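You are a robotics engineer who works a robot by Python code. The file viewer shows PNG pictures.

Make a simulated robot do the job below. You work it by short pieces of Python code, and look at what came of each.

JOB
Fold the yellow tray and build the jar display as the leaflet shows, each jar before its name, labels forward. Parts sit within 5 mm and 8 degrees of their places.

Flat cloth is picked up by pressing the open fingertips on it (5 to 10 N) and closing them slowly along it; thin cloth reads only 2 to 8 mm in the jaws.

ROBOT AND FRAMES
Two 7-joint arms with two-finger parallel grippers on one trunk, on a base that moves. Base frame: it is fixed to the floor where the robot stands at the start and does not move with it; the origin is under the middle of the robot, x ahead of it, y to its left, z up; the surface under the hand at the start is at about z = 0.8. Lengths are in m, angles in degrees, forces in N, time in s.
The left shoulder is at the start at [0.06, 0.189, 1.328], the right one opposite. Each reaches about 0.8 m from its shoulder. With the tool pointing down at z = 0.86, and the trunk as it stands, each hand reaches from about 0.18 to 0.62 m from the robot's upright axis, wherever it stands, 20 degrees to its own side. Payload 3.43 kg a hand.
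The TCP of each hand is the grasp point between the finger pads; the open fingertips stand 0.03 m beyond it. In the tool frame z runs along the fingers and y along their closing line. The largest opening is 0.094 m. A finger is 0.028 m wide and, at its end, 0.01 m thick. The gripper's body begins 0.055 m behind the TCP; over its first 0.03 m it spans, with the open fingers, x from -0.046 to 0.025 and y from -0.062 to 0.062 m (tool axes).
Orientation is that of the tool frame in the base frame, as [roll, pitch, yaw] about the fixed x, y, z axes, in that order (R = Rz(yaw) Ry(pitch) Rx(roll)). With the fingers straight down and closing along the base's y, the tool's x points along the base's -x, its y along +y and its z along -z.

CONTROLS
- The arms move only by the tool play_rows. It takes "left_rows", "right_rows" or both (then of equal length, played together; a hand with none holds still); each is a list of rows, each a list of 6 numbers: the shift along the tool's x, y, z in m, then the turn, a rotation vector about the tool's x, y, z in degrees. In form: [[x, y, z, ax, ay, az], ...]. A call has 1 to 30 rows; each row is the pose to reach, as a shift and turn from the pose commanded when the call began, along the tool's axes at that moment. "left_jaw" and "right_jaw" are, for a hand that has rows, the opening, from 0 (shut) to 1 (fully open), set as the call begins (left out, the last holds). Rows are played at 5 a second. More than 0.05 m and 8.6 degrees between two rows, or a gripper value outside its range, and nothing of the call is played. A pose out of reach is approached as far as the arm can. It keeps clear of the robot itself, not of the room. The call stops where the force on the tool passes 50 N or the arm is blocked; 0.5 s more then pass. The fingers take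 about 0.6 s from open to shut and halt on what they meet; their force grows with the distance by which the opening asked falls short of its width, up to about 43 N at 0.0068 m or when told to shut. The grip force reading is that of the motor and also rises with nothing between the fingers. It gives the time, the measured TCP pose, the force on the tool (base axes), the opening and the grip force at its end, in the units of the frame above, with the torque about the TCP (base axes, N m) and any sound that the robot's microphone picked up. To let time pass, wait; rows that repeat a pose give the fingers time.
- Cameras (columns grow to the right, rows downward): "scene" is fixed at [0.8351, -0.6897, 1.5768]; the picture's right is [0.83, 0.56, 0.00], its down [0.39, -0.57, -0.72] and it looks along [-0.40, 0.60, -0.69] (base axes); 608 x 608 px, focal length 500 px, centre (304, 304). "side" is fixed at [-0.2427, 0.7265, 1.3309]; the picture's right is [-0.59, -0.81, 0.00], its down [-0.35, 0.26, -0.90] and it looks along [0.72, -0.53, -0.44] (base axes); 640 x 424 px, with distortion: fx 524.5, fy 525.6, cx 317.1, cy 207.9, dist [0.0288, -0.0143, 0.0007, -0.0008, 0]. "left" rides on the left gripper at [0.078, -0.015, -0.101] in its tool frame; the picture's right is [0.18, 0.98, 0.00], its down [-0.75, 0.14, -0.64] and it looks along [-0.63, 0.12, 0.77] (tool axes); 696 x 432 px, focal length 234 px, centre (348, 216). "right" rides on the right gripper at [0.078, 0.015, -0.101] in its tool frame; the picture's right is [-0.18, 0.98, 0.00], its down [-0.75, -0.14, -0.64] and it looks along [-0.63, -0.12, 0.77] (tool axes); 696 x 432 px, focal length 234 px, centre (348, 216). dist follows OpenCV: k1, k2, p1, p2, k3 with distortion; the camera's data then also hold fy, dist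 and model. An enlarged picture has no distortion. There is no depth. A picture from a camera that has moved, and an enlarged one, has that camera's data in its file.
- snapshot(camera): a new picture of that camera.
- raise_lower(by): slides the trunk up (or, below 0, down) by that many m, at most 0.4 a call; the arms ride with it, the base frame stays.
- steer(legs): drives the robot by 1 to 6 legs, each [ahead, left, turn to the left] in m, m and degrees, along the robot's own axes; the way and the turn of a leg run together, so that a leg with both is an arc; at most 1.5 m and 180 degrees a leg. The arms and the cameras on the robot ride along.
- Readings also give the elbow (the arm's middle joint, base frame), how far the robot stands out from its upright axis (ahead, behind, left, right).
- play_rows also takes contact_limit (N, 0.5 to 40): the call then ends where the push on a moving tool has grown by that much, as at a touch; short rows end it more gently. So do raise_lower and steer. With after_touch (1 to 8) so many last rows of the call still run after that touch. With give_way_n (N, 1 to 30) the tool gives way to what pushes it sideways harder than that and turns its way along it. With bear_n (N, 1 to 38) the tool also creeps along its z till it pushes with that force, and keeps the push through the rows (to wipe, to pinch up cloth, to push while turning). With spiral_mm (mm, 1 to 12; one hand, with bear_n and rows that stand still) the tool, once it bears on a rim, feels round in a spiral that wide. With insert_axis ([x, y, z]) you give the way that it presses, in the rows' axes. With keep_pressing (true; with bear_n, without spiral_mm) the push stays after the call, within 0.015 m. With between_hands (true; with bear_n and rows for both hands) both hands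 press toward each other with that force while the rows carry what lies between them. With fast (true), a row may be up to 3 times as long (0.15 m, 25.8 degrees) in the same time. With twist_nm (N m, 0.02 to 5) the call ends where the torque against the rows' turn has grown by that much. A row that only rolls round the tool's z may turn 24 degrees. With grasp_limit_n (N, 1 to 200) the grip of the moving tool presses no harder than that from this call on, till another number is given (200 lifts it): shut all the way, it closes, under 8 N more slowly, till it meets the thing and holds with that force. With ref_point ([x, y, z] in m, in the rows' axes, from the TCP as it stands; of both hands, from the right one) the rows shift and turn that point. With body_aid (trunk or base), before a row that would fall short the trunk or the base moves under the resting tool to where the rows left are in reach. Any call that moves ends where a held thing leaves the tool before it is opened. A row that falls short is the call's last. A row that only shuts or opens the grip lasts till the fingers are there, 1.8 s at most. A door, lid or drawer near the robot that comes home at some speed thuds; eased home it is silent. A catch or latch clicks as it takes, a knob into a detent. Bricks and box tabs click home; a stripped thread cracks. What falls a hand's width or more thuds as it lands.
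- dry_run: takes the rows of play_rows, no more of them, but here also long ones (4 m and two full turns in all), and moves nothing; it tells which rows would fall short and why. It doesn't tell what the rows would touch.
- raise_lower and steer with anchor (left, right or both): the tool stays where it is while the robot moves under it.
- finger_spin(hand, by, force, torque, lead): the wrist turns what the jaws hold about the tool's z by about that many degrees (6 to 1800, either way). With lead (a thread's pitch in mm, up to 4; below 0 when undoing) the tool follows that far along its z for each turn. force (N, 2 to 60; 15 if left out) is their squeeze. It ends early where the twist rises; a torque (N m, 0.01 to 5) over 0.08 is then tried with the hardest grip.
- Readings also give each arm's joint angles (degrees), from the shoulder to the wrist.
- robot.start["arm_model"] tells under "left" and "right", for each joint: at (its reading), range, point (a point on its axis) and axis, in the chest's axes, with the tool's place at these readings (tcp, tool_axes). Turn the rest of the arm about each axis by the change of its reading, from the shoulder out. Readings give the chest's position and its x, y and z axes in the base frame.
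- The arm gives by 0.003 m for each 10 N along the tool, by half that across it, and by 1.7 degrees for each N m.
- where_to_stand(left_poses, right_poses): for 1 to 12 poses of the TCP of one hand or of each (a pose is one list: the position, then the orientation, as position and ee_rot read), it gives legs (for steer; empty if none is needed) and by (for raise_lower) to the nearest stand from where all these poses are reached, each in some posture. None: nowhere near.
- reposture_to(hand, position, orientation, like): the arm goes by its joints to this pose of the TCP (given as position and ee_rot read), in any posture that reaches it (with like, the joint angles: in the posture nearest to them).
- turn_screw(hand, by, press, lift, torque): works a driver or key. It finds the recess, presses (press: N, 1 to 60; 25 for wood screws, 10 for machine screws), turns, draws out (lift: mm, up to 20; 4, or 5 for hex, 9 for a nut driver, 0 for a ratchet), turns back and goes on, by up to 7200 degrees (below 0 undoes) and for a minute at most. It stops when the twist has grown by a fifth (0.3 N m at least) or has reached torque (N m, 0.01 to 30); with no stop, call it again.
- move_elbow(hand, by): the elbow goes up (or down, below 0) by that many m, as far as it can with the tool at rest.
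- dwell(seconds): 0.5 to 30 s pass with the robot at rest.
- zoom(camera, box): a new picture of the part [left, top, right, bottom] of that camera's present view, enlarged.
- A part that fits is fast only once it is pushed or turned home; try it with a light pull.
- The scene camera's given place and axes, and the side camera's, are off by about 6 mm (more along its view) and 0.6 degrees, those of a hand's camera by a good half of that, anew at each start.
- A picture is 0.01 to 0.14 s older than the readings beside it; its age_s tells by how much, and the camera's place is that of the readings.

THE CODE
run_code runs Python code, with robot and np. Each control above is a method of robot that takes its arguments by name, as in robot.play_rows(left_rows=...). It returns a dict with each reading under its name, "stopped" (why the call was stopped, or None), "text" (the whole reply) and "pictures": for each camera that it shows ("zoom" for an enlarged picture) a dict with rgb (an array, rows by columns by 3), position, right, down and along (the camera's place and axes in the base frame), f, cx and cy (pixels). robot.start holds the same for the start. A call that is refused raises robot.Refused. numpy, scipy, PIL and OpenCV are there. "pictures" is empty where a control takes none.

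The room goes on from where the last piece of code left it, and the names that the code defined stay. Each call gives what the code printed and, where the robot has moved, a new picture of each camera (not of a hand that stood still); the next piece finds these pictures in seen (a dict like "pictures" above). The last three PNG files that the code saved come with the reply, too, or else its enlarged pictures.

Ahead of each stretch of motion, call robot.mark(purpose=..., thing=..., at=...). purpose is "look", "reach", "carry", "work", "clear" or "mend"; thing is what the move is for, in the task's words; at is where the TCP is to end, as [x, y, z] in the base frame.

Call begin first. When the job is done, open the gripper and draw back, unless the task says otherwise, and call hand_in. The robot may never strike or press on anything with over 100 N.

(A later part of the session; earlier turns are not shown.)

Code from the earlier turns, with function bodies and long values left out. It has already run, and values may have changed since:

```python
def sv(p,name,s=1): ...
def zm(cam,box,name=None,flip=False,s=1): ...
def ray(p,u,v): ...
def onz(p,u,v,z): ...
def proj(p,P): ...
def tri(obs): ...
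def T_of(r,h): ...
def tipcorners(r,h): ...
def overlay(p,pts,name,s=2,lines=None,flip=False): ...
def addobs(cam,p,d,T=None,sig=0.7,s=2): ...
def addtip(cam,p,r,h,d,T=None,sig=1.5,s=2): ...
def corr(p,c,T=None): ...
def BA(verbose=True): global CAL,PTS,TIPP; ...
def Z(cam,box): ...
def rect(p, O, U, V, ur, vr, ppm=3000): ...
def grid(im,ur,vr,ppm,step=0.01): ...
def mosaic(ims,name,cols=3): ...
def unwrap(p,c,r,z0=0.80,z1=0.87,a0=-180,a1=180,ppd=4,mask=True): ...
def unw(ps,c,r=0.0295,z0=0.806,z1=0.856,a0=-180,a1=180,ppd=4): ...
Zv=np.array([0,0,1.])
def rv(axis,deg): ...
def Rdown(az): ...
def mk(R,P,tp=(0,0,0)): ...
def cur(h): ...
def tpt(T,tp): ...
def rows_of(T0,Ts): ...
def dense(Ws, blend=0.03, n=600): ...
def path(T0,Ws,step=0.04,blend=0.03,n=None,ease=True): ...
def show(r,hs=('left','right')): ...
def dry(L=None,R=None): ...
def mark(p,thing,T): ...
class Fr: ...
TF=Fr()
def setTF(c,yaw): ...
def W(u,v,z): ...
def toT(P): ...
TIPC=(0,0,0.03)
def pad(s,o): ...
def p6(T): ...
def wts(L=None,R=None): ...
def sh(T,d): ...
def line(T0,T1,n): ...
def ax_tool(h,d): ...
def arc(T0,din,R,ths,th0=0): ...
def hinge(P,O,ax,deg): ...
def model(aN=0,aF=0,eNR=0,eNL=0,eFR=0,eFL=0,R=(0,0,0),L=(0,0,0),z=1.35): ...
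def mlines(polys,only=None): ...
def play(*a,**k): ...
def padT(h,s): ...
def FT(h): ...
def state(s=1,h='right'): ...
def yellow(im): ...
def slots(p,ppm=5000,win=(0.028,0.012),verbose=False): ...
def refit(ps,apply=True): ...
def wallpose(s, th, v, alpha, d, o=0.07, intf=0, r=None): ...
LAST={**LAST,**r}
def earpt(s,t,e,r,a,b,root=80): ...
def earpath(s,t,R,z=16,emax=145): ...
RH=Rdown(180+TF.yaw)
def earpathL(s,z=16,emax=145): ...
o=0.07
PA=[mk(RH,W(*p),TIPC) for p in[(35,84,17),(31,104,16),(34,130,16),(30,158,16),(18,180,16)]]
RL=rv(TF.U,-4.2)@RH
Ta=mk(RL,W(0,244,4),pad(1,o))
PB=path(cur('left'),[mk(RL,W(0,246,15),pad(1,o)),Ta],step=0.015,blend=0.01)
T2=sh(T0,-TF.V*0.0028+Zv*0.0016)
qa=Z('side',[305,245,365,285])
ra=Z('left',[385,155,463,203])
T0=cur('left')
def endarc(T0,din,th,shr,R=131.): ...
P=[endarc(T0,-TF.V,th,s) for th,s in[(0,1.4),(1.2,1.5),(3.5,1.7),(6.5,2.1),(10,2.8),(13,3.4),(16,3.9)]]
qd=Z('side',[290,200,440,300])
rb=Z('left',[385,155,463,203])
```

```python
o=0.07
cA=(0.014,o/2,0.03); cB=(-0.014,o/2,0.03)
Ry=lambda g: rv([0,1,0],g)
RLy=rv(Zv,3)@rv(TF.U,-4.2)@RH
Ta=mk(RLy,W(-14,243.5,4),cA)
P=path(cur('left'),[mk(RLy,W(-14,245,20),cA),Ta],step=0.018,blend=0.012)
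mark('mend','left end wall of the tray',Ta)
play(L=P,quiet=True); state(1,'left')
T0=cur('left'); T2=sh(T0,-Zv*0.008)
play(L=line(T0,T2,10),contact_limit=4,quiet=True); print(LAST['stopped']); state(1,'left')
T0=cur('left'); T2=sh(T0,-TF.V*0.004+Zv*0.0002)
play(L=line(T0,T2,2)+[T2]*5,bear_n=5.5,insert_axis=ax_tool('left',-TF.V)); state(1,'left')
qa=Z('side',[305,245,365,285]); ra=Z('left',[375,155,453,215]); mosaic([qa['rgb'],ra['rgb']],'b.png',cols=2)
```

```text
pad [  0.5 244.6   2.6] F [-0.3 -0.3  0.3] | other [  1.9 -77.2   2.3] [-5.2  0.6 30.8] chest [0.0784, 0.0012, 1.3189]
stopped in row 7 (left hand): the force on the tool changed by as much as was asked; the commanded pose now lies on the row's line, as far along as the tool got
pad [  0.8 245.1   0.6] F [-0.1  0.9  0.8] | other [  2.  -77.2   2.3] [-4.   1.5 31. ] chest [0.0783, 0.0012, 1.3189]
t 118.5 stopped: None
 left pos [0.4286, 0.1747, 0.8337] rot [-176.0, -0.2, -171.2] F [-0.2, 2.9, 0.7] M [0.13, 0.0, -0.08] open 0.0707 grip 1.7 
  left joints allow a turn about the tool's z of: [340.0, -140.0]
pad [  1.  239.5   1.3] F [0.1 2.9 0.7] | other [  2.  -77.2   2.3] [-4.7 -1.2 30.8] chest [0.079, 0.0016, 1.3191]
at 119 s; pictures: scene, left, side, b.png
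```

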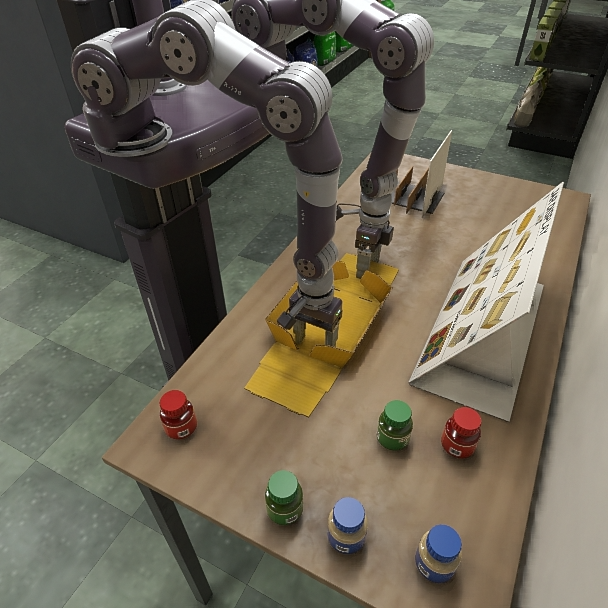

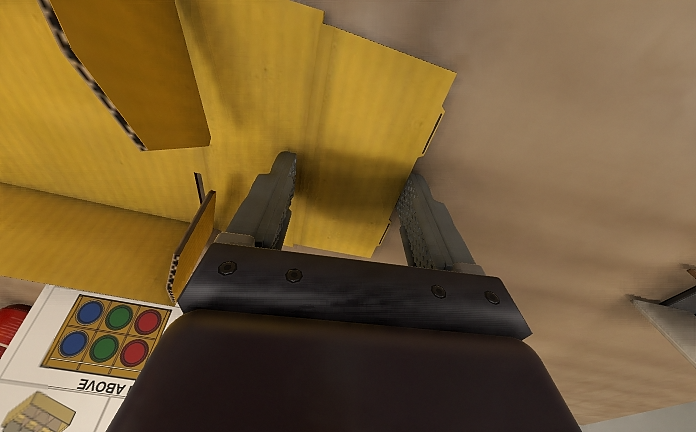

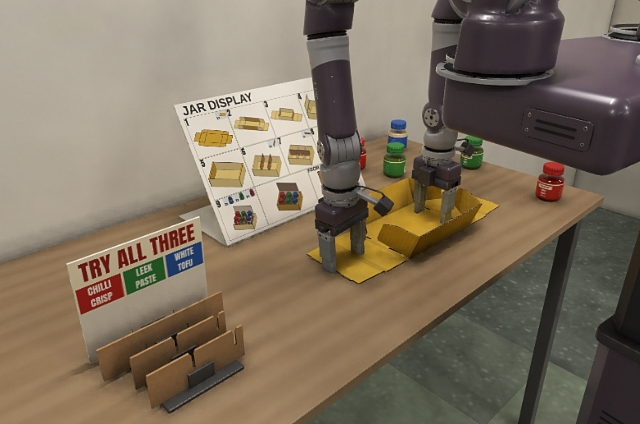

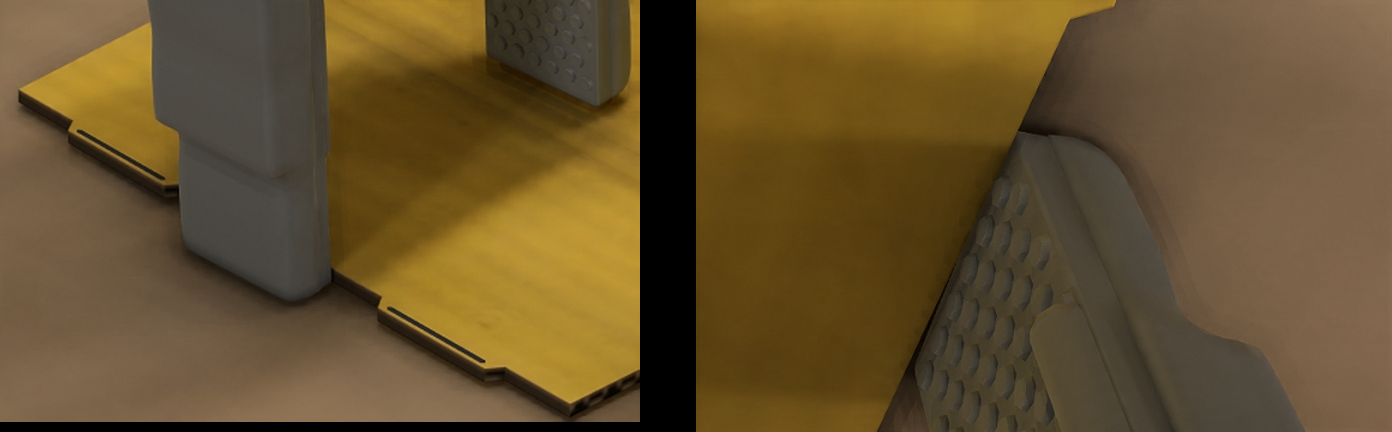

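```python
def pry(h,din,cA,rollsign,yawback,extra=1.6):
    T0=cur(h); A0=tpt(T0,cA); R0_=T0[:3,:3]; P=[]
    for z,g,y,ex in[(0,0,0,extra),(1.6,2,0,extra),(4,6,0,extra+0.1),(6.6,10.5,0,extra+0.25),(9,15,0,extra+0.45),(10.8,18,0,extra+0.6),(11.5,18,0.6,extra+0.7),(12,18,1,extra+0.7)]:
        P.append(mk(rv(Zv,yawback*y)@R0_@Ry(rollsign*g),A0+(Zv*z+din*ex)/1000,cA))
    return P
P=pry('left',-TF.V,cA,1,-4.2)
print([toT(tpt(T,cB)) for T in P][-3:],[toT(tpt(T,cA)) for T in P][-1])
dry(P,None)
mark('work','fold up the left end wall',P[-1])
play(L=P); state(1,'left')
qa=Z('side',[305,240,365,280]); ra=Z('left',[375,155,453,215]); mosaic([qa['rgb'],ra['rgb']],'b.png',cols=2)
```

```text
[array([ 13.6, 237. ,   3.5]), array([ 13.6, 235.8,   4.2]), array([ 13.6, 235. ,   4.7])] [-13.  236.2  13.4]
every row is in reach
t 122.3 stopped: None
 left pos [0.4347, 0.1709, 0.838] rot [-176.3, -18.0, -176.1] F [-1.9, 9.4, -0.2] M [0.28, 0.05, 0.08] open 0.0713 grip 4.3 
  left joints allow a turn about the tool's z of: [340.0, 0.0]
pad [ -0.3 236.    7.3] F [-0.9  9.5 -0.2] | other [  3.5 -77.5   2.7] [-2.6 -4.  31. ] chest [0.0797, 0.0024, 1.3166]
at 122 s; pictures: scene, left, side, b.png
```

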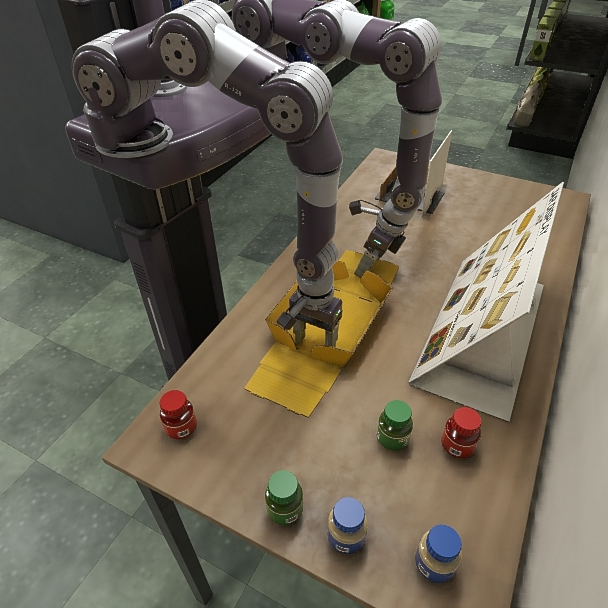

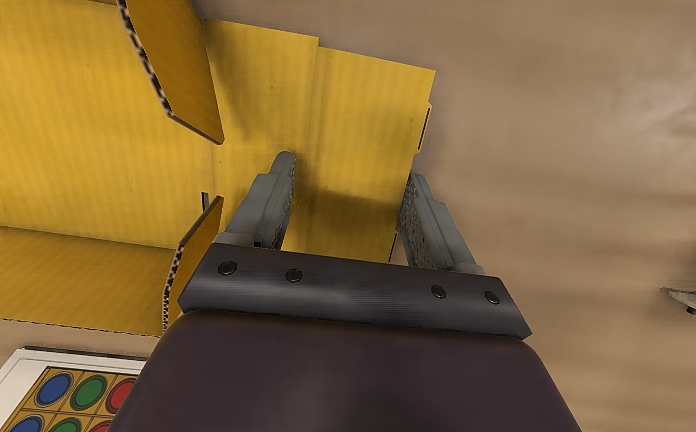

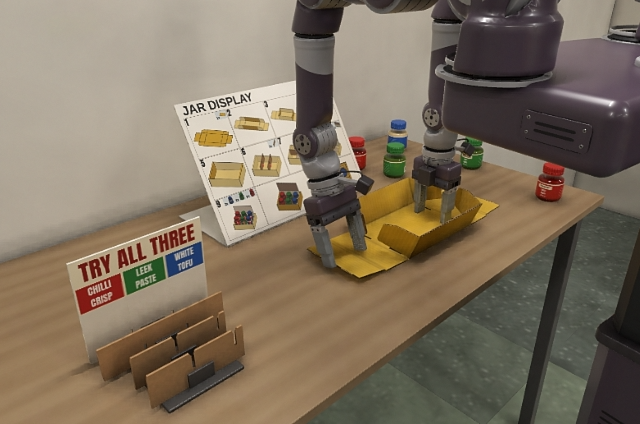

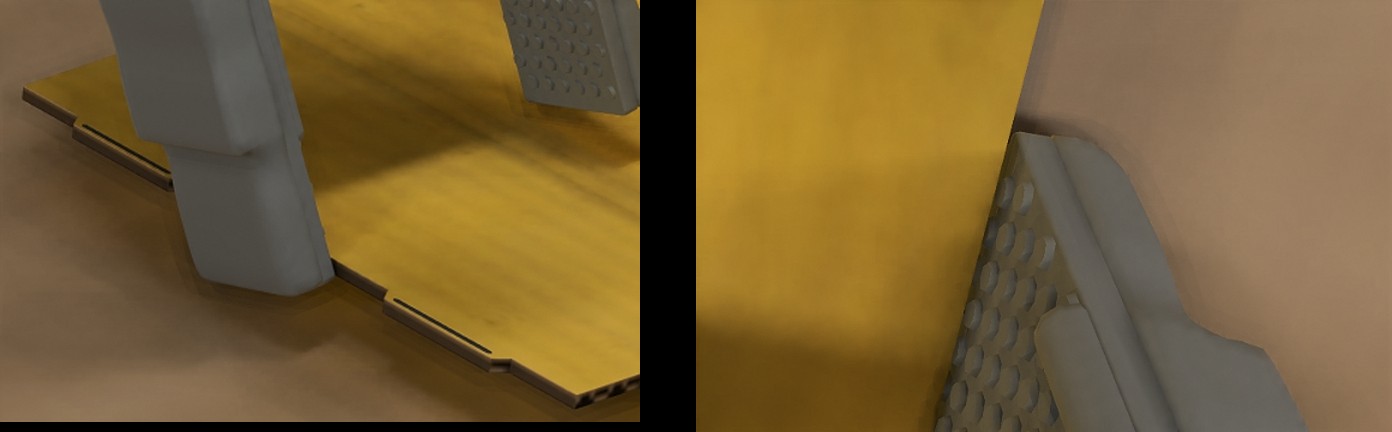

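```python
T0=cur('left'); Bc=(-0.014,o/2,0.021); B0=toT(tpt(T0,Bc)); print(B0)
def endpose(t,th,shr,alpha,gam,yaw,d,sx,u,o=0.07,R=131.):
    # t=+1 left end, -1 right end; contact on the side edge sx of the outer pad, d mm above the tip
    Rm=rv(Zv,yaw)@rv(TF.U,-t*alpha)@RH@Ry(gam); a=np.radians(th)
    return mk(Rm,W(u,t*(108+(R-shr)*np.cos(a)),(R-shr)*np.sin(a)+0.5),(sx*0.014,t*o/2,0.03-d/1000))
print(toT(tpt(endpose(1,5.3,2.5,3.7,18,-2,9,-1,B0[0]),Bc)))
P=[endpose(1,th,shr,al,g,-1.5,d,-1,B0[0]) for th,shr,al,g,d in[(6.5,1.3,4,18,9),(9.5,0.8,5,16,9),(14,0.8,7,13,9),(19,1.2,9,10,9),(25,1.6,11,7,9),(32,1.8,13,4,9),(39,1.8,14,2,9),(46,1.5,14,0,9.5),(53,1,14,0,10.5),(60,0.5,13,0,12)]]
dry(P,None)
mark('work','fold up the left end wall',P[-1])
play(L=P); state(1,'left')
qd=Z('side',[290,160,470,290]); overlay(qd,None,'a.png',lines=mlines(model(aN=71,aF=69,eFR=73,eNR=73,eNL=73,eFL=73,L=(52,8,8),z=0),['wL','fL','eNL','N']))
```

```text
[ 15.8 235.3  11.6]
[ 15.8 236.   12.4]
every row is in reach
t 124.8 stopped: None
 left pos [0.4341, 0.1114, 0.9399] rot [-166.7, 0.1, -175.8] F [-0.2, 2.5, -0.4] M [0.04, 0.05, 0.01] open 0.0705 grip 0.7 
  left joints allow a turn about the tool's z of: [320.0, -110.0]
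pad [  2.6 170.3 102.6] F [ 0.1  2.5 -0.4] | other [  3.6 -77.6   2.7] [-3.2 -2.5 30.4] chest [0.0792, -0.0005, 1.3172]
at 125 s; pictures: scene, left, side, a.png
```

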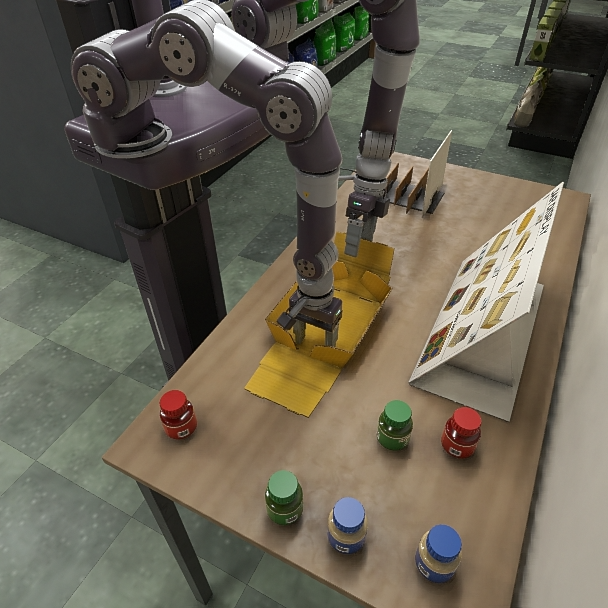

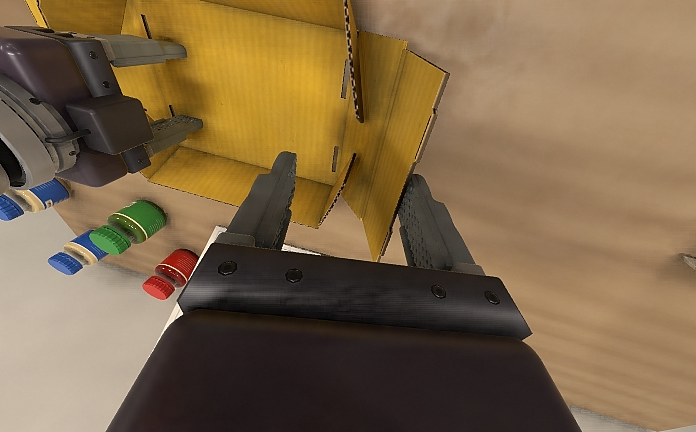

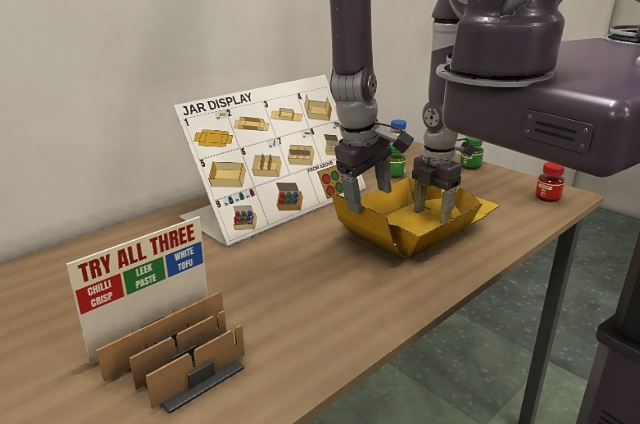

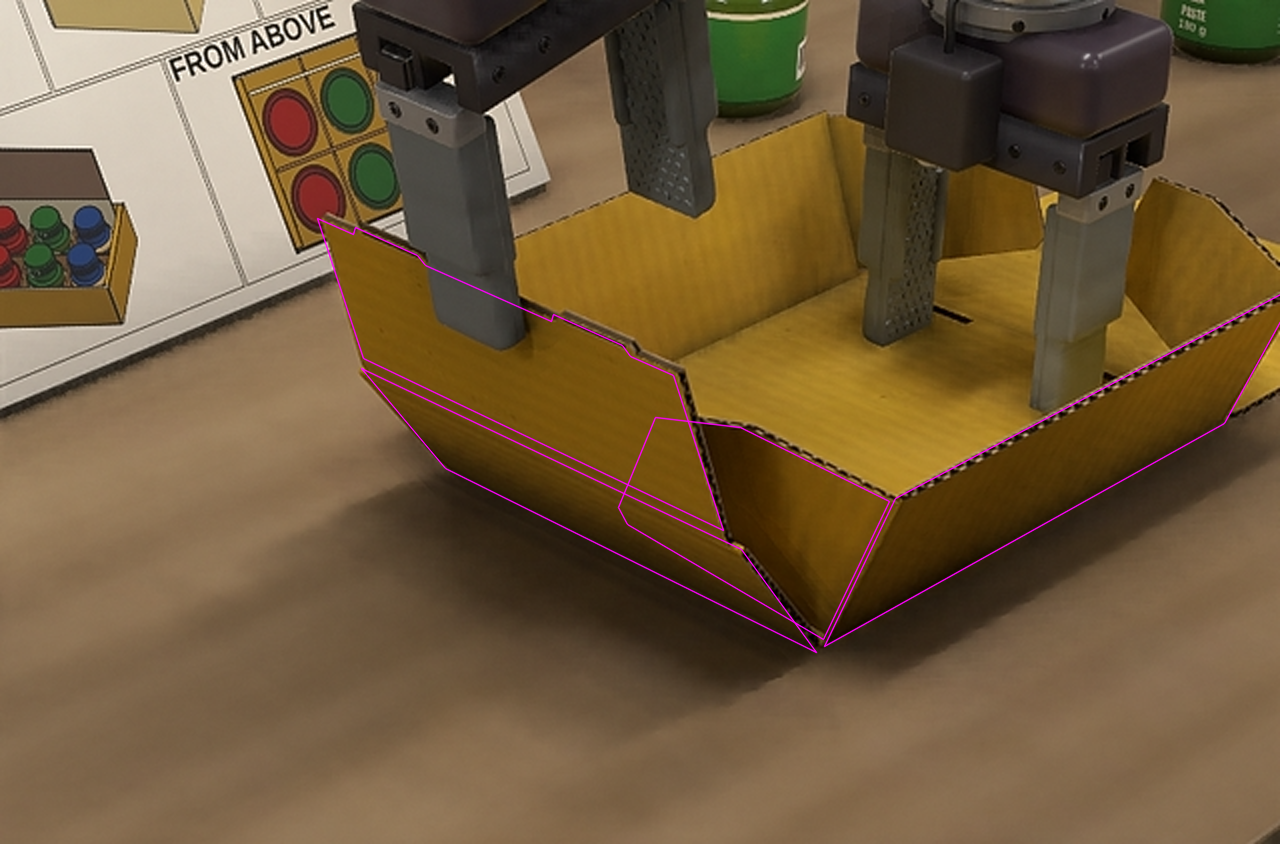

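```python
def padpose(t,v,z,alpha,o=0.07,u=0):
    return mk(rv(TF.U,-t*alpha)@RH,W(u,t*v,z),pad(t,o))
P=[padpose(1,v,z,al,u=2) for v,z,al in[(160,107,12),(145,111,10),(129,113,8),(114,113,6),(102,111,4),(95,110,4),(95,110,4)]]
dry(P,None)
mark('work','fold up the left end wall',P[-1])
play(L=P); state(1,'left')
qd=Z('side',[290,160,470,290]); overlay(qd,None,'a.png',lines=mlines(model(aN=71,aF=69,eFR=73,eNR=73,eNL=90,eFL=90,L=(90,9,9),z=0),['wL','fL','N']))
ql=Z('left',[230,30,470,230]); overlay(ql,None,'b.png',s=1.6)
qs=Z('scene',[310,215,410,315]); overlay(qs,None,'c.png',s=1.6)
```

```text
every row is in reach
t 126.5 stopped: None
 left pos [0.4402, 0.0313, 0.9429] rot [-176.1, 0.1, -174.4] F [-0.3, 1.1, 0.6] M [0.02, 0.02, 0.02] open 0.0705 grip 0.5 
  left joints allow a turn about the tool's z of: [360.0, -90.0]
pad [ -0.2  95.7 110.6] F [-0.2  1.1  0.6] | other [  3.6 -77.6   2.7] [-2.8 -0.7 30.7] chest [0.079, -0.0007, 1.3173]
at 126 s; pictures: scene, left, side, a.png, b.png, c.png
```

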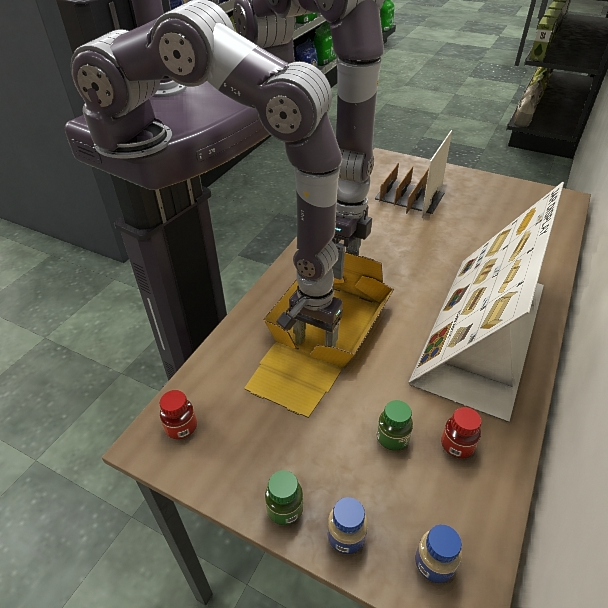

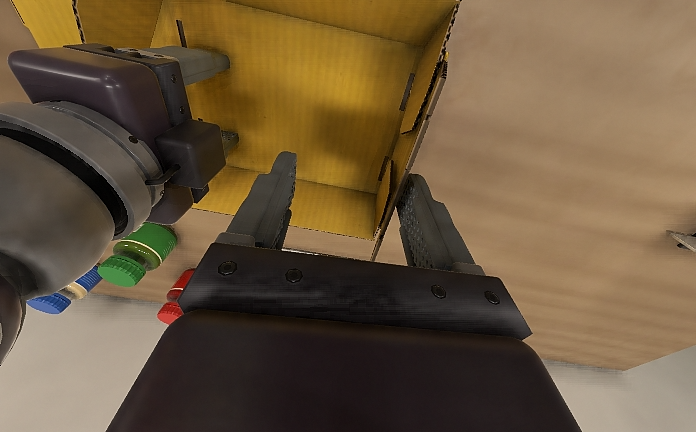

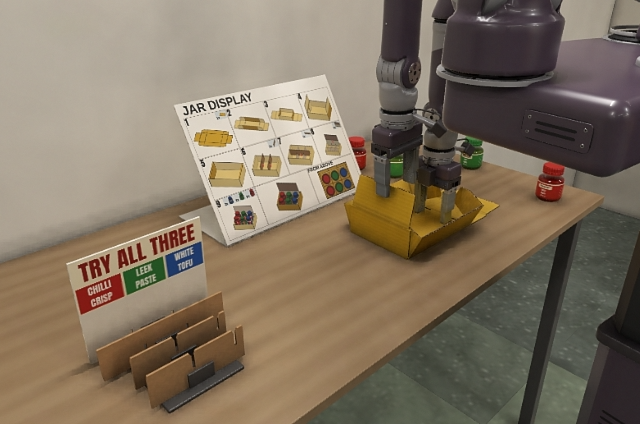

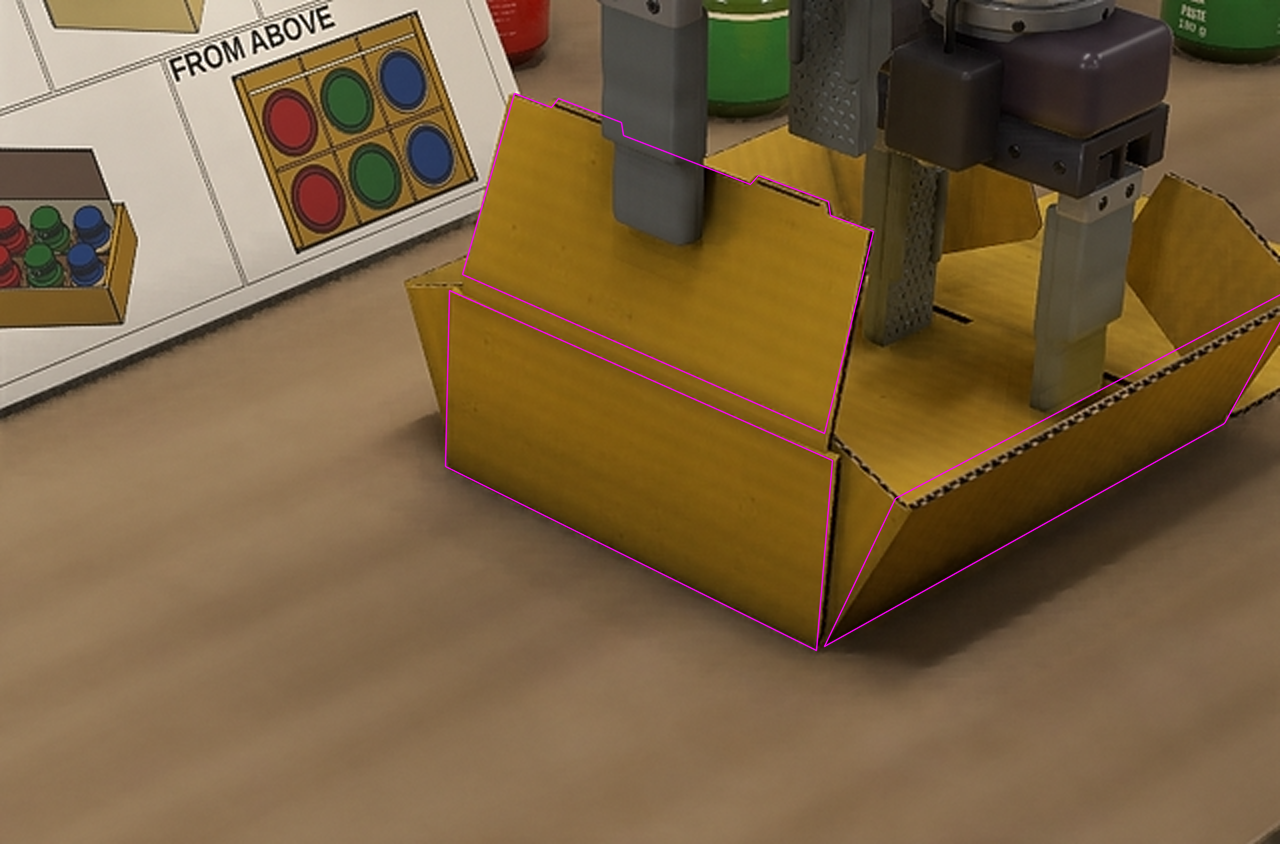

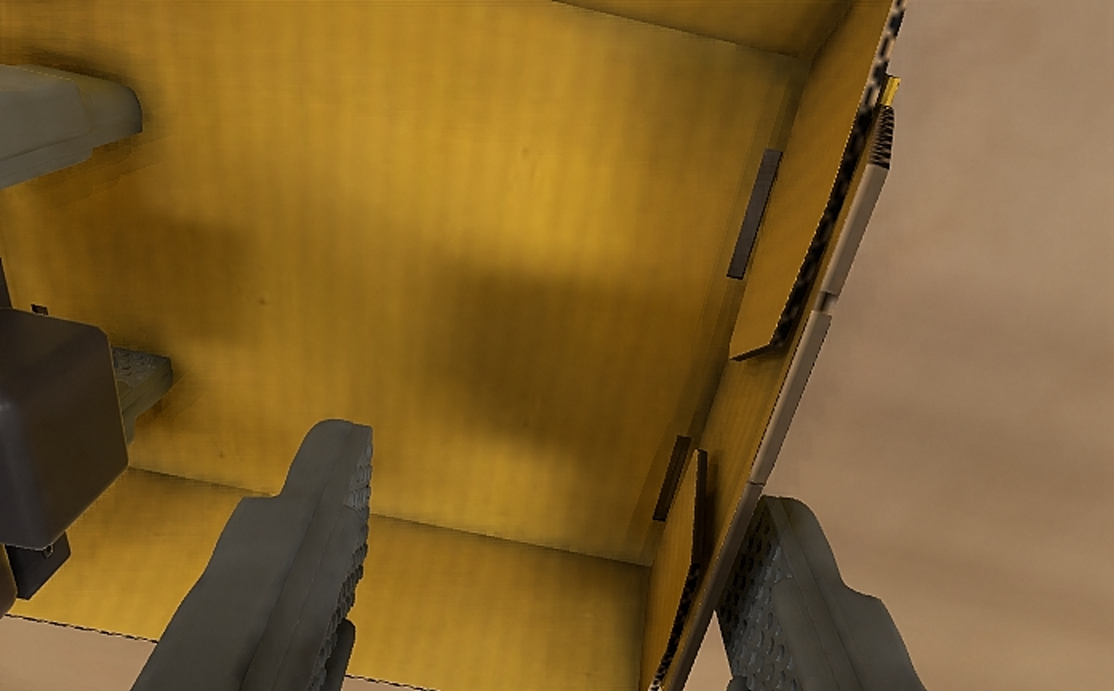

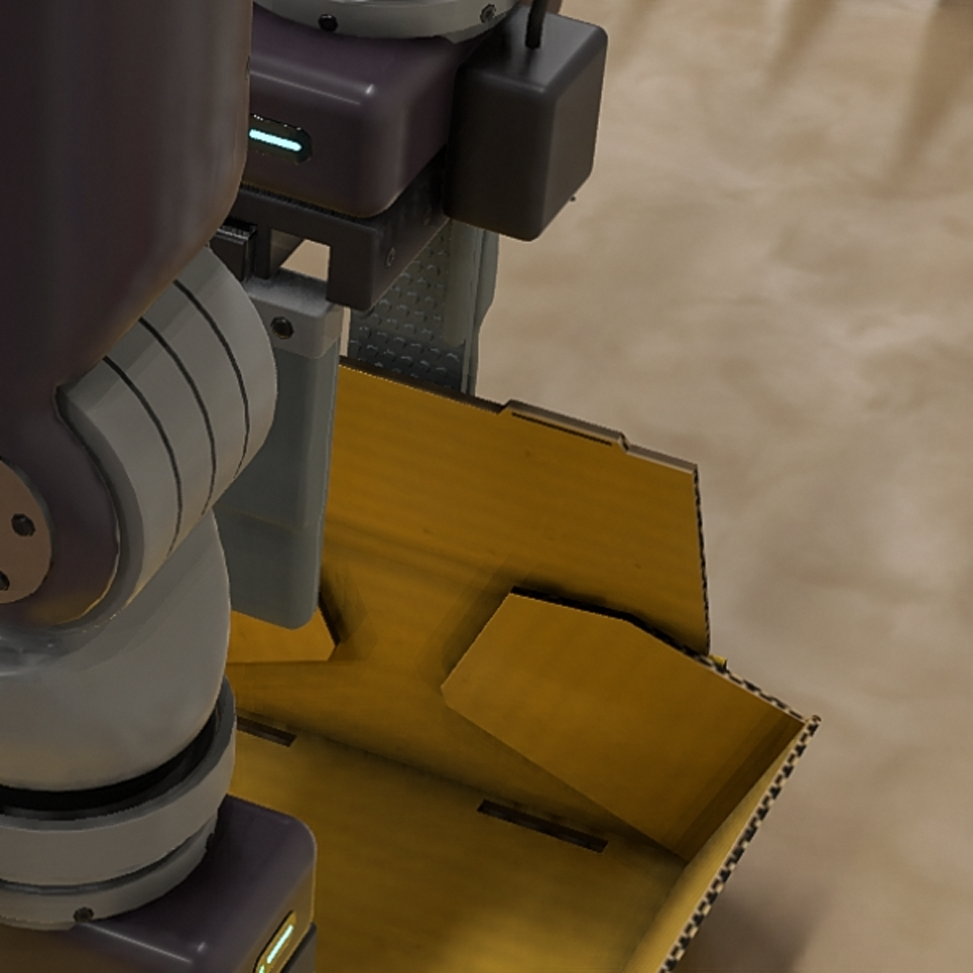

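```python
PA=[padpose(1,v,z,al,u=2) for v,z,al in[(101,111,4),(120,114,4),(140,119,4),(150,130,3),(140,140,1)]]
mark('clear','left end wall of the tray',PA[-1])
play(L=PA,quiet=True)
TH=mk(RH,W(0,62,3),TIPC)
PB=path(cur('left'),[mk(RH,W(0,62,125),TIPC),mk(RH,W(0,62,7),TIPC)],step=0.035,blend=0.03)
dry(PB,None)
mark('reach','hold the tray base down',TH)
play(L=PB,lj=0.04,quiet=True); state(1,'left')
mark('work','hold the tray base down',TH)
play(L=[TH]*8,bear_n=30,keep_pressing=True); state(1,'left')
qd=Z('side',[290,160,470,290]); overlay(qd,None,'a.png',lines=mlines(model(aN=70,aF=69,eFR=73,eNR=73,eNL=73,eFL=73,L=(42,0,0),z=0),['wL','fL','N','eNL']))
qs=Z('scene',[230,240,420,430]); overlay(qs,None,'b.png',lines=mlines(model(aN=70,aF=69,eFR=73,eNR=73,z=2.7),['wR','fR','eFR','eNR']))
```

```text
every row is in reach
pad [-0.2 82.4  4.7] F [0.5 1.2 0.3] | other [  3.7 -77.6   2.7] [-3.4  0.1 30.1] chest [0.0797, -0.0001, 1.3159]
t 131.4 stopped: None
 left pos [0.4413, 0.0305, 0.8323] rot [179.9, 0.0, -174.0] F [-3.5, 2.7, 29.2] M [0.01, 0.12, 0.24] open 0.0401 grip 0.0 
  left joints allow a turn about the tool's z of: [360.0, -300.0]
pad [ 0.5 81.8  2.3] F [-3.2  3.  29.2] | other [  3.6 -77.6   2.7] [ 0.9 -1.3 31. ] chest [0.0773, 0.0009, 1.3159]
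at 131 s; pictures: scene, left, side, a.png, b.png
```

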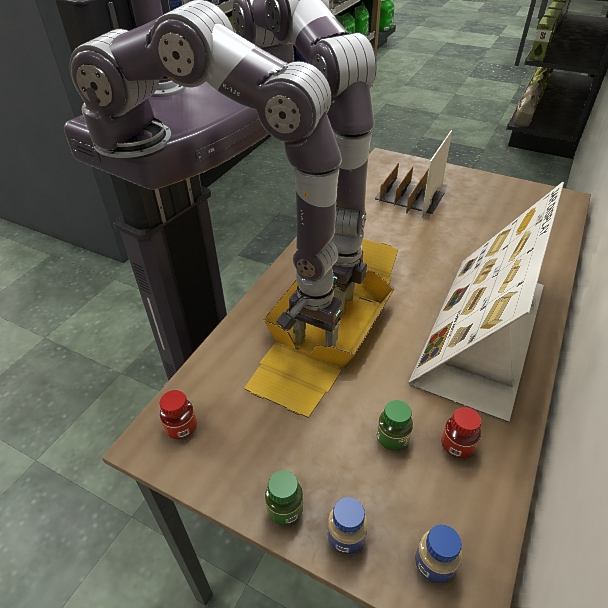

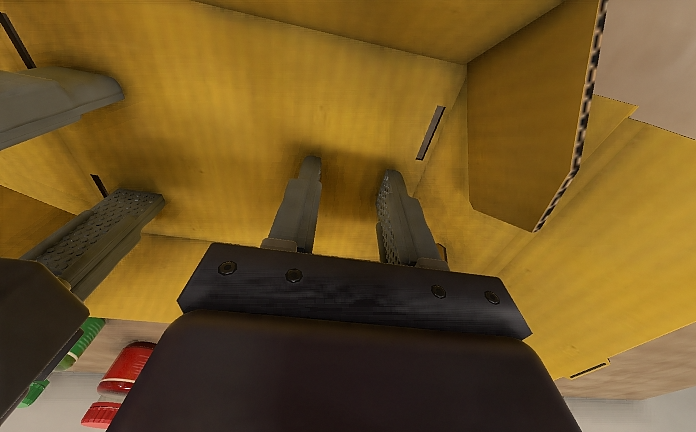

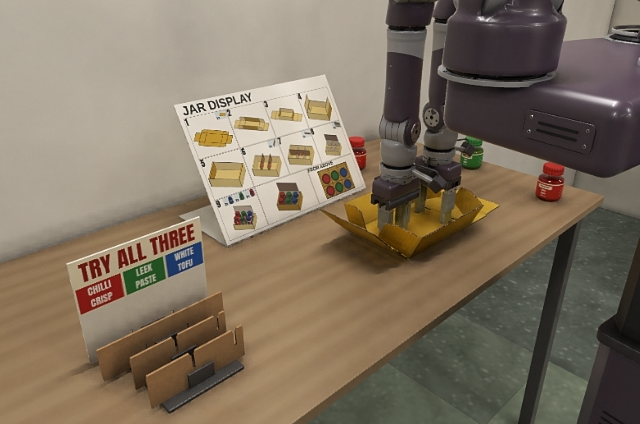

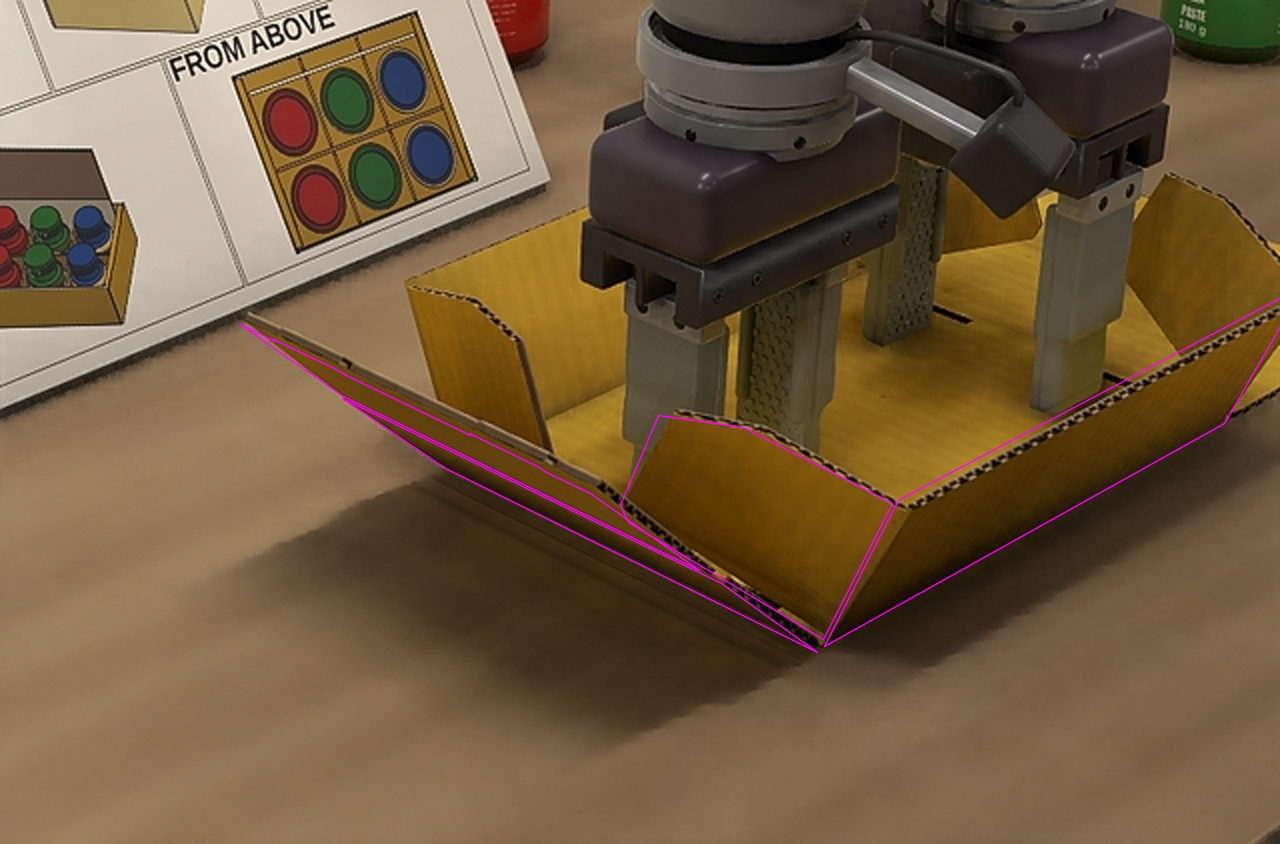

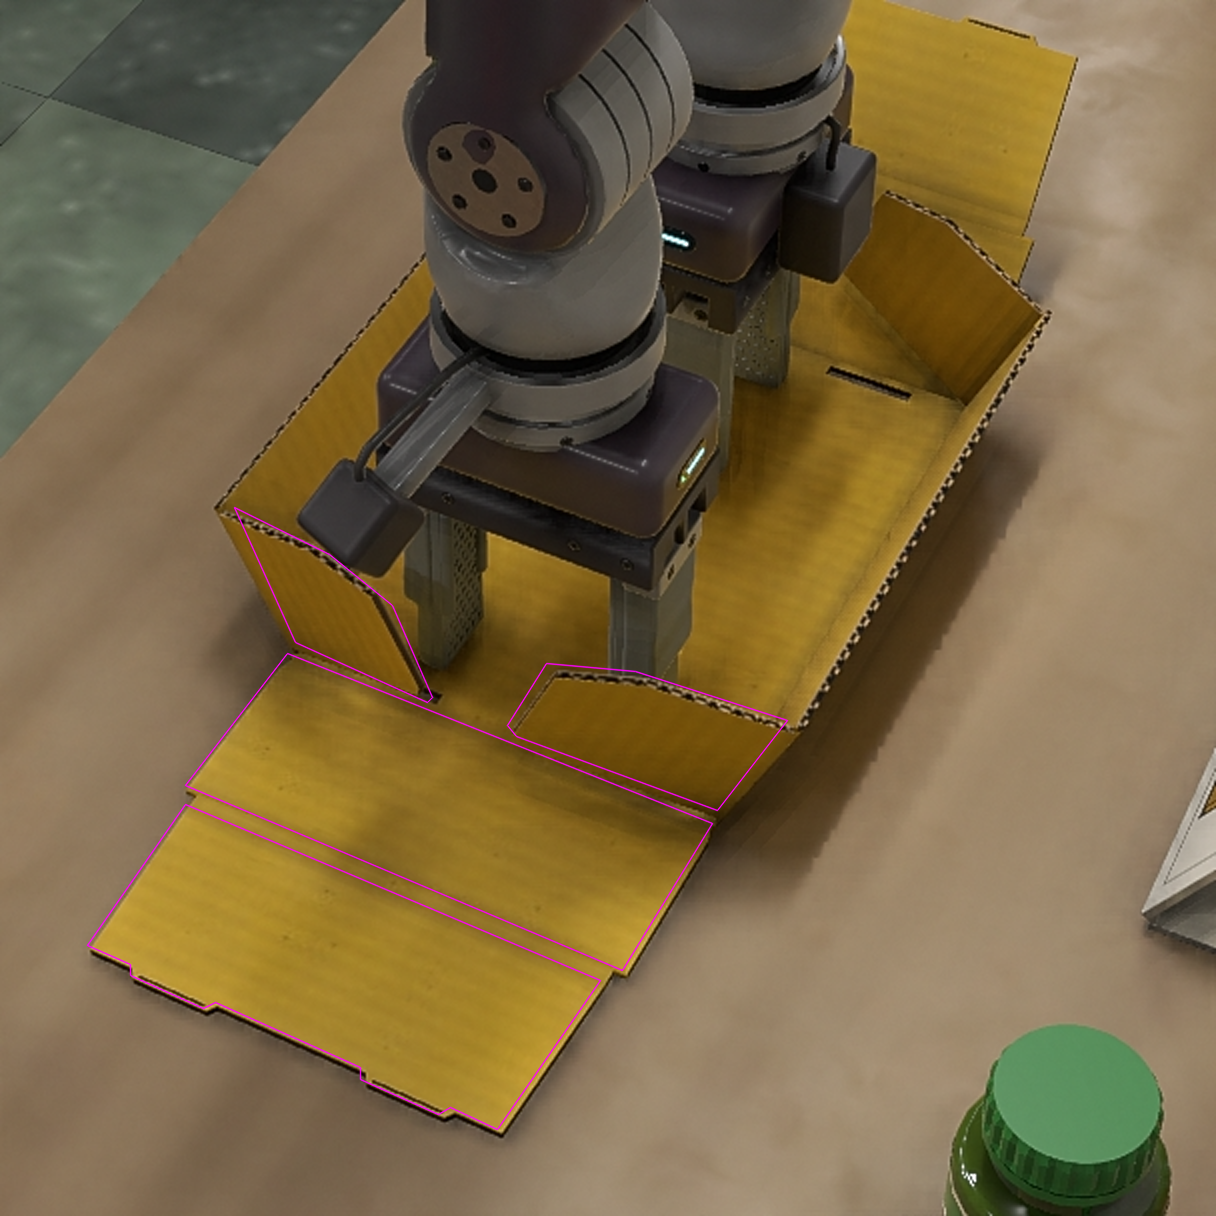

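```python
a=toT(onz(qs,90/2,950/2,0.8027)); b=toT(onz(qs,503/2,1131/2,0.8027)); print(a,b,slots(qs))
setTF(W(0.3,-1.1,0),TF.yaw+0.05); RH=Rdown(180+TF.yaw)
o=0.07; cAr=(0.014,-o/2,0.03); cBr=(-0.014,-o/2,0.03)
RRy=rv(Zv,-3)@rv(TF.U,4.2)@RH
Ta=mk(RRy,W(-14,-243.5,14),cAr)
Rm=Rdown(255+TF.yaw)
P=path(cur('right'),[mk(Rdown(270+TF.yaw),W(2,-78,98),TIPC),mk(Rdown(225+TF.yaw),W(0,-165,100),TIPC),mk(RRy,W(-14,-247,50),cAr),Ta],step=0.036,blend=0.03)
print([toT(tpt(T,TIPC)) for T in P])
Tb=mk(RRy,W(-14,-239,11),cAr)
dry(None,P+[mk(RRy@Ry(18),W(-14,-239,11),cAr)])
mark('reach','right end wall of the tray',Ta)
play(R=P,rj=o,quiet=True); state(-1)
```

```text
[ -68.9 -240.2    2.7] [  72.2 -238.9    2.7] {'sLF': (array([ 40.3, 101.6]), array([ 40.3623, 101.0057]))}
[array([  3.1, -76.7,  16.8]), array([  2.7, -77.2,  44.7]), array([  2.2, -78.1,  78.5]), array([  1.9, -84. ,  96.6]), array([  1.6, -95.2,  98.4]), array([   1.3, -106.8,   98.7]), array([   1.1, -118.6,   98.9]), array([   0.8, -130.3,   99.2]), array([   0.5, -141.9,   99.5]), array([   0.3, -153.6,   99.7]), array([   0.1, -164. ,   98.6]), array([   0.1, -171.1,   93.9]), array([   0.3, -177.1,   88. ]), array([   0.5, -183.1,   82.1]), array([   0.7, -189.1,   76.1]), array([   0.9, -195.1,   70.1]), array([   1.2, -201.1,   64.2]), array([   1.5, -207.1,   58.3]), array([   1.8, -211.7,   48.1]), array([   1.8, -210.4,   26.9]), array([   1.8, -209.4,   16.6])]
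every row is in reach
pad [  -3.6 -244.4    0.7] F [-0.2  0.3  0.6] | other [ 0.6 62.7  2.3] [-6.2  5.6 32.1] chest [0.0777, -0.0004, 1.3226]
at 136 s; pictures: scene, right, side
```

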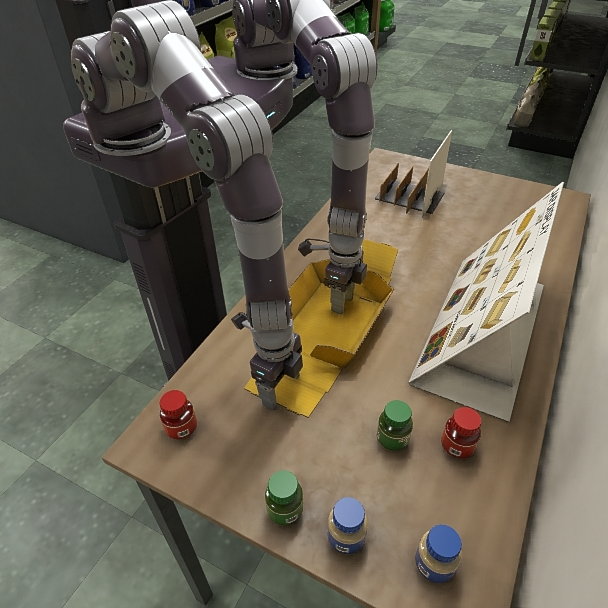

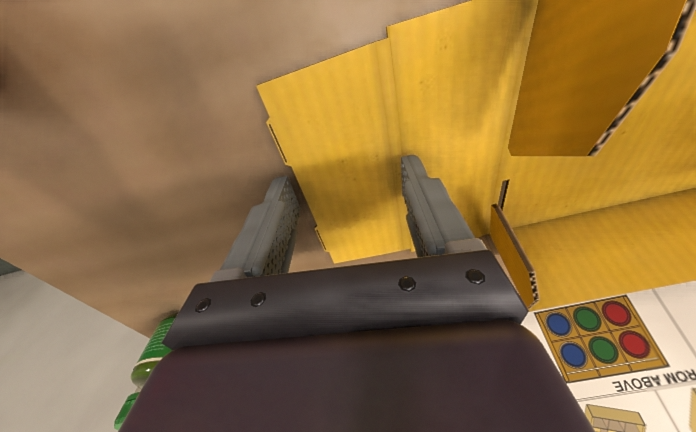

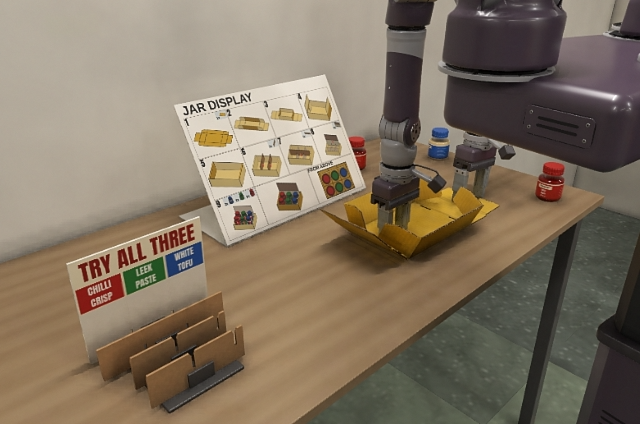

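```python
print(LAST['right_ee_rot'],p6(mk(RRy,[0,0,0]))[3:])
T0=cur('right'); T1=mk(RRy,W(-14,-243,1.2),cAr); T2=mk(RRy,W(-14,-243,-4),cAr)
mark('reach','right end wall of the tray',T2)
play(R=[T1]+line(T1,T2,7),contact_limit=4,quiet=True); print(LAST['stopped']); state(-1)
T0=cur('right'); T2=sh(T0,TF.V*0.004+Zv*0.0003)
play(R=line(T0,T2,2)+[T2]*5,bear_n=5,insert_axis=ax_tool('right',TF.V)); state(-1)
qa=Z('scene',[245,380,295,430]); ra=Z('right',[243,155,321,215]); mosaic([qa['rgb'],ra['rgb']],'b.png',cols=2)
```

```text
[175.5, -0.3, -177.1] [175.8, 0.0, -177.04451876231522]
stopped in row 5 (right hand): the force on the tool changed by as much as was asked; the commanded pose now lies on the row's line, as far along as the tool got
pad [  -0.  -245.2    1.1] F [-0.4 -0.8  0.5] | other [ 0.6 62.6  2.3] [-5.8  4.5 31.4] chest [0.0778, -0.0004, 1.3225]
t 139.1 stopped: None
 right pos [0.4707, -0.2377, 0.8343] rot [176.4, 0.3, -177.0] F [-0.4, -6.6, 0.4] M [-0.28, 0.07, 0.04] open 0.0709 grip 3.9 
  right joints allow a turn about the tool's z of: [310.0, -150.0]
pad [   0.2 -240.5    2.1] F [-1.1 -6.5  0.4] | other [ 0.6 62.6  2.3] [-6.1  7.4 31.1] chest [0.0788, -0.0013, 1.3217]
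at 139 s; pictures: scene, right, side, b.png
```

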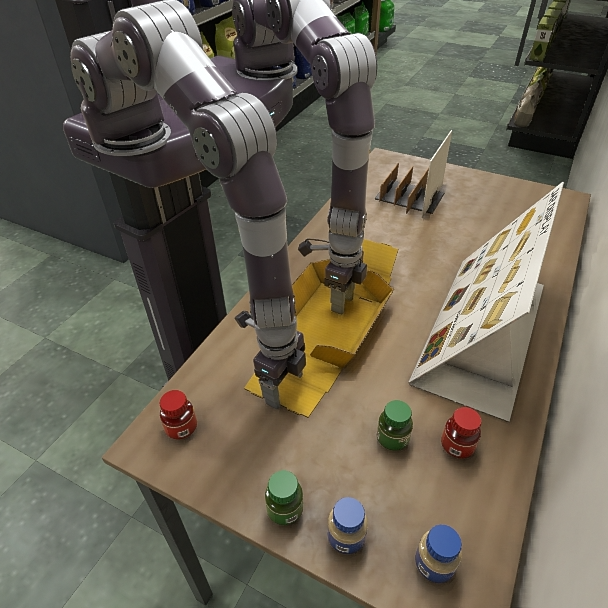

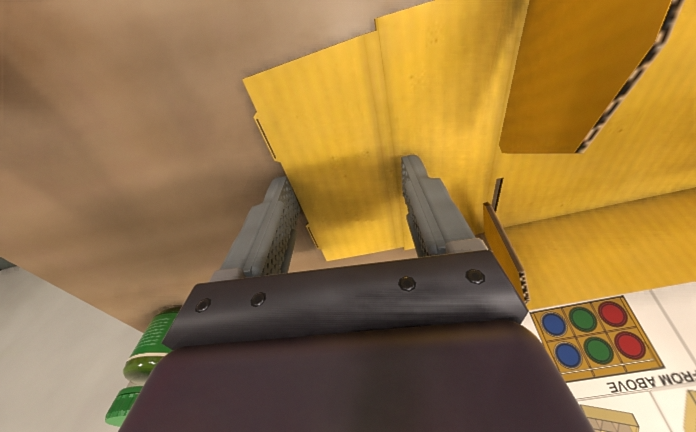

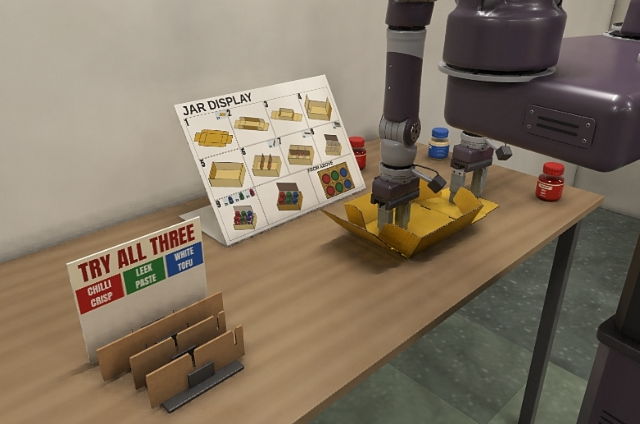

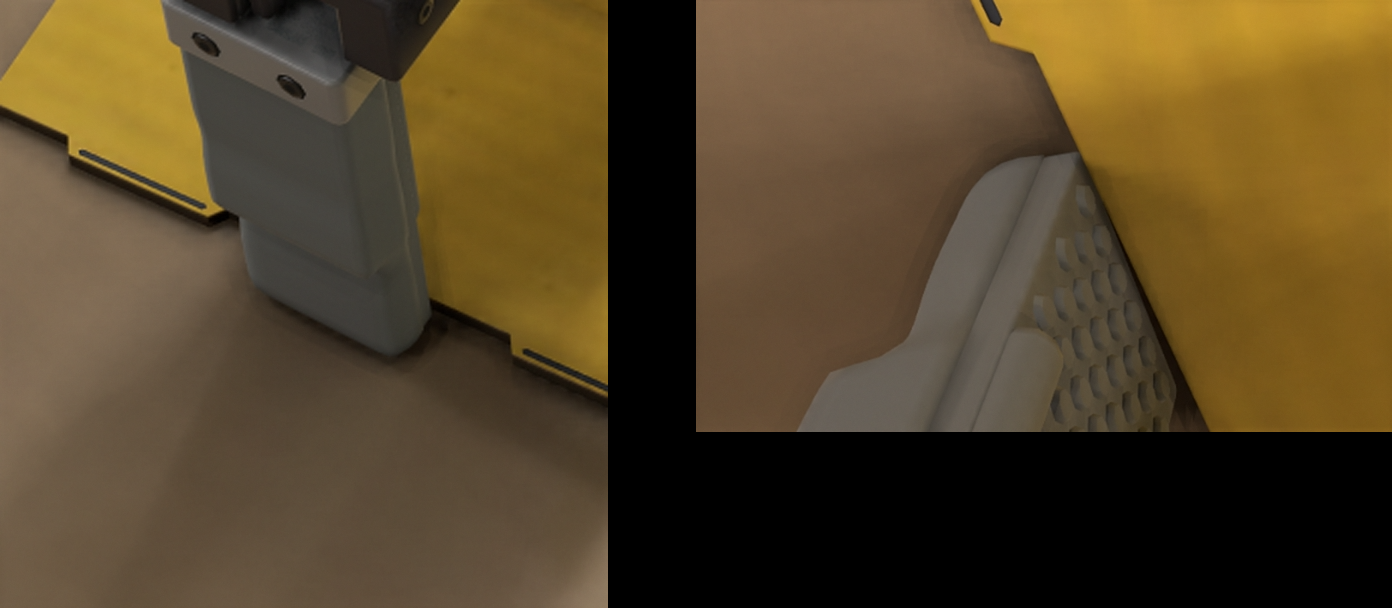

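```python
P=pry('right',TF.V,cAr,1,4.2,extra=-0.6)[1:]
dry(None,P)
mark('work','fold up the right end wall',P[-1])
play(R=P); state(-1)
qa=Z('scene',[245,375,295,425]); ra=Z('right',[243,155,321,215]); mosaic([qa['rgb'],ra['rgb']],'b.png',cols=2)
Bcr=(-0.014,-o/2,0.021); print(toT(tpt(cur('right'),Bcr)))
```

```text
every row is in reach
t 140.8 stopped: None
 right pos [0.4779, -0.2353, 0.8399] rot [176.0, -17.3, -172.0] F [0.1, -7.7, -0.8] M [-0.23, -0.02, 0.0] open 0.0708 grip 4.1 
  right joints allow a turn about the tool's z of: [180.0, -160.0]
pad [   0.7 -238.9    9. ] F [-0.7 -7.7 -0.8] | other [ 0.8 62.6  2.3] [-4.2  7.6 30.5] chest [0.0789, -0.0007, 1.3216]
[  16.8 -238.6   13.4]
at 141 s; pictures: scene, right, side, b.png
```

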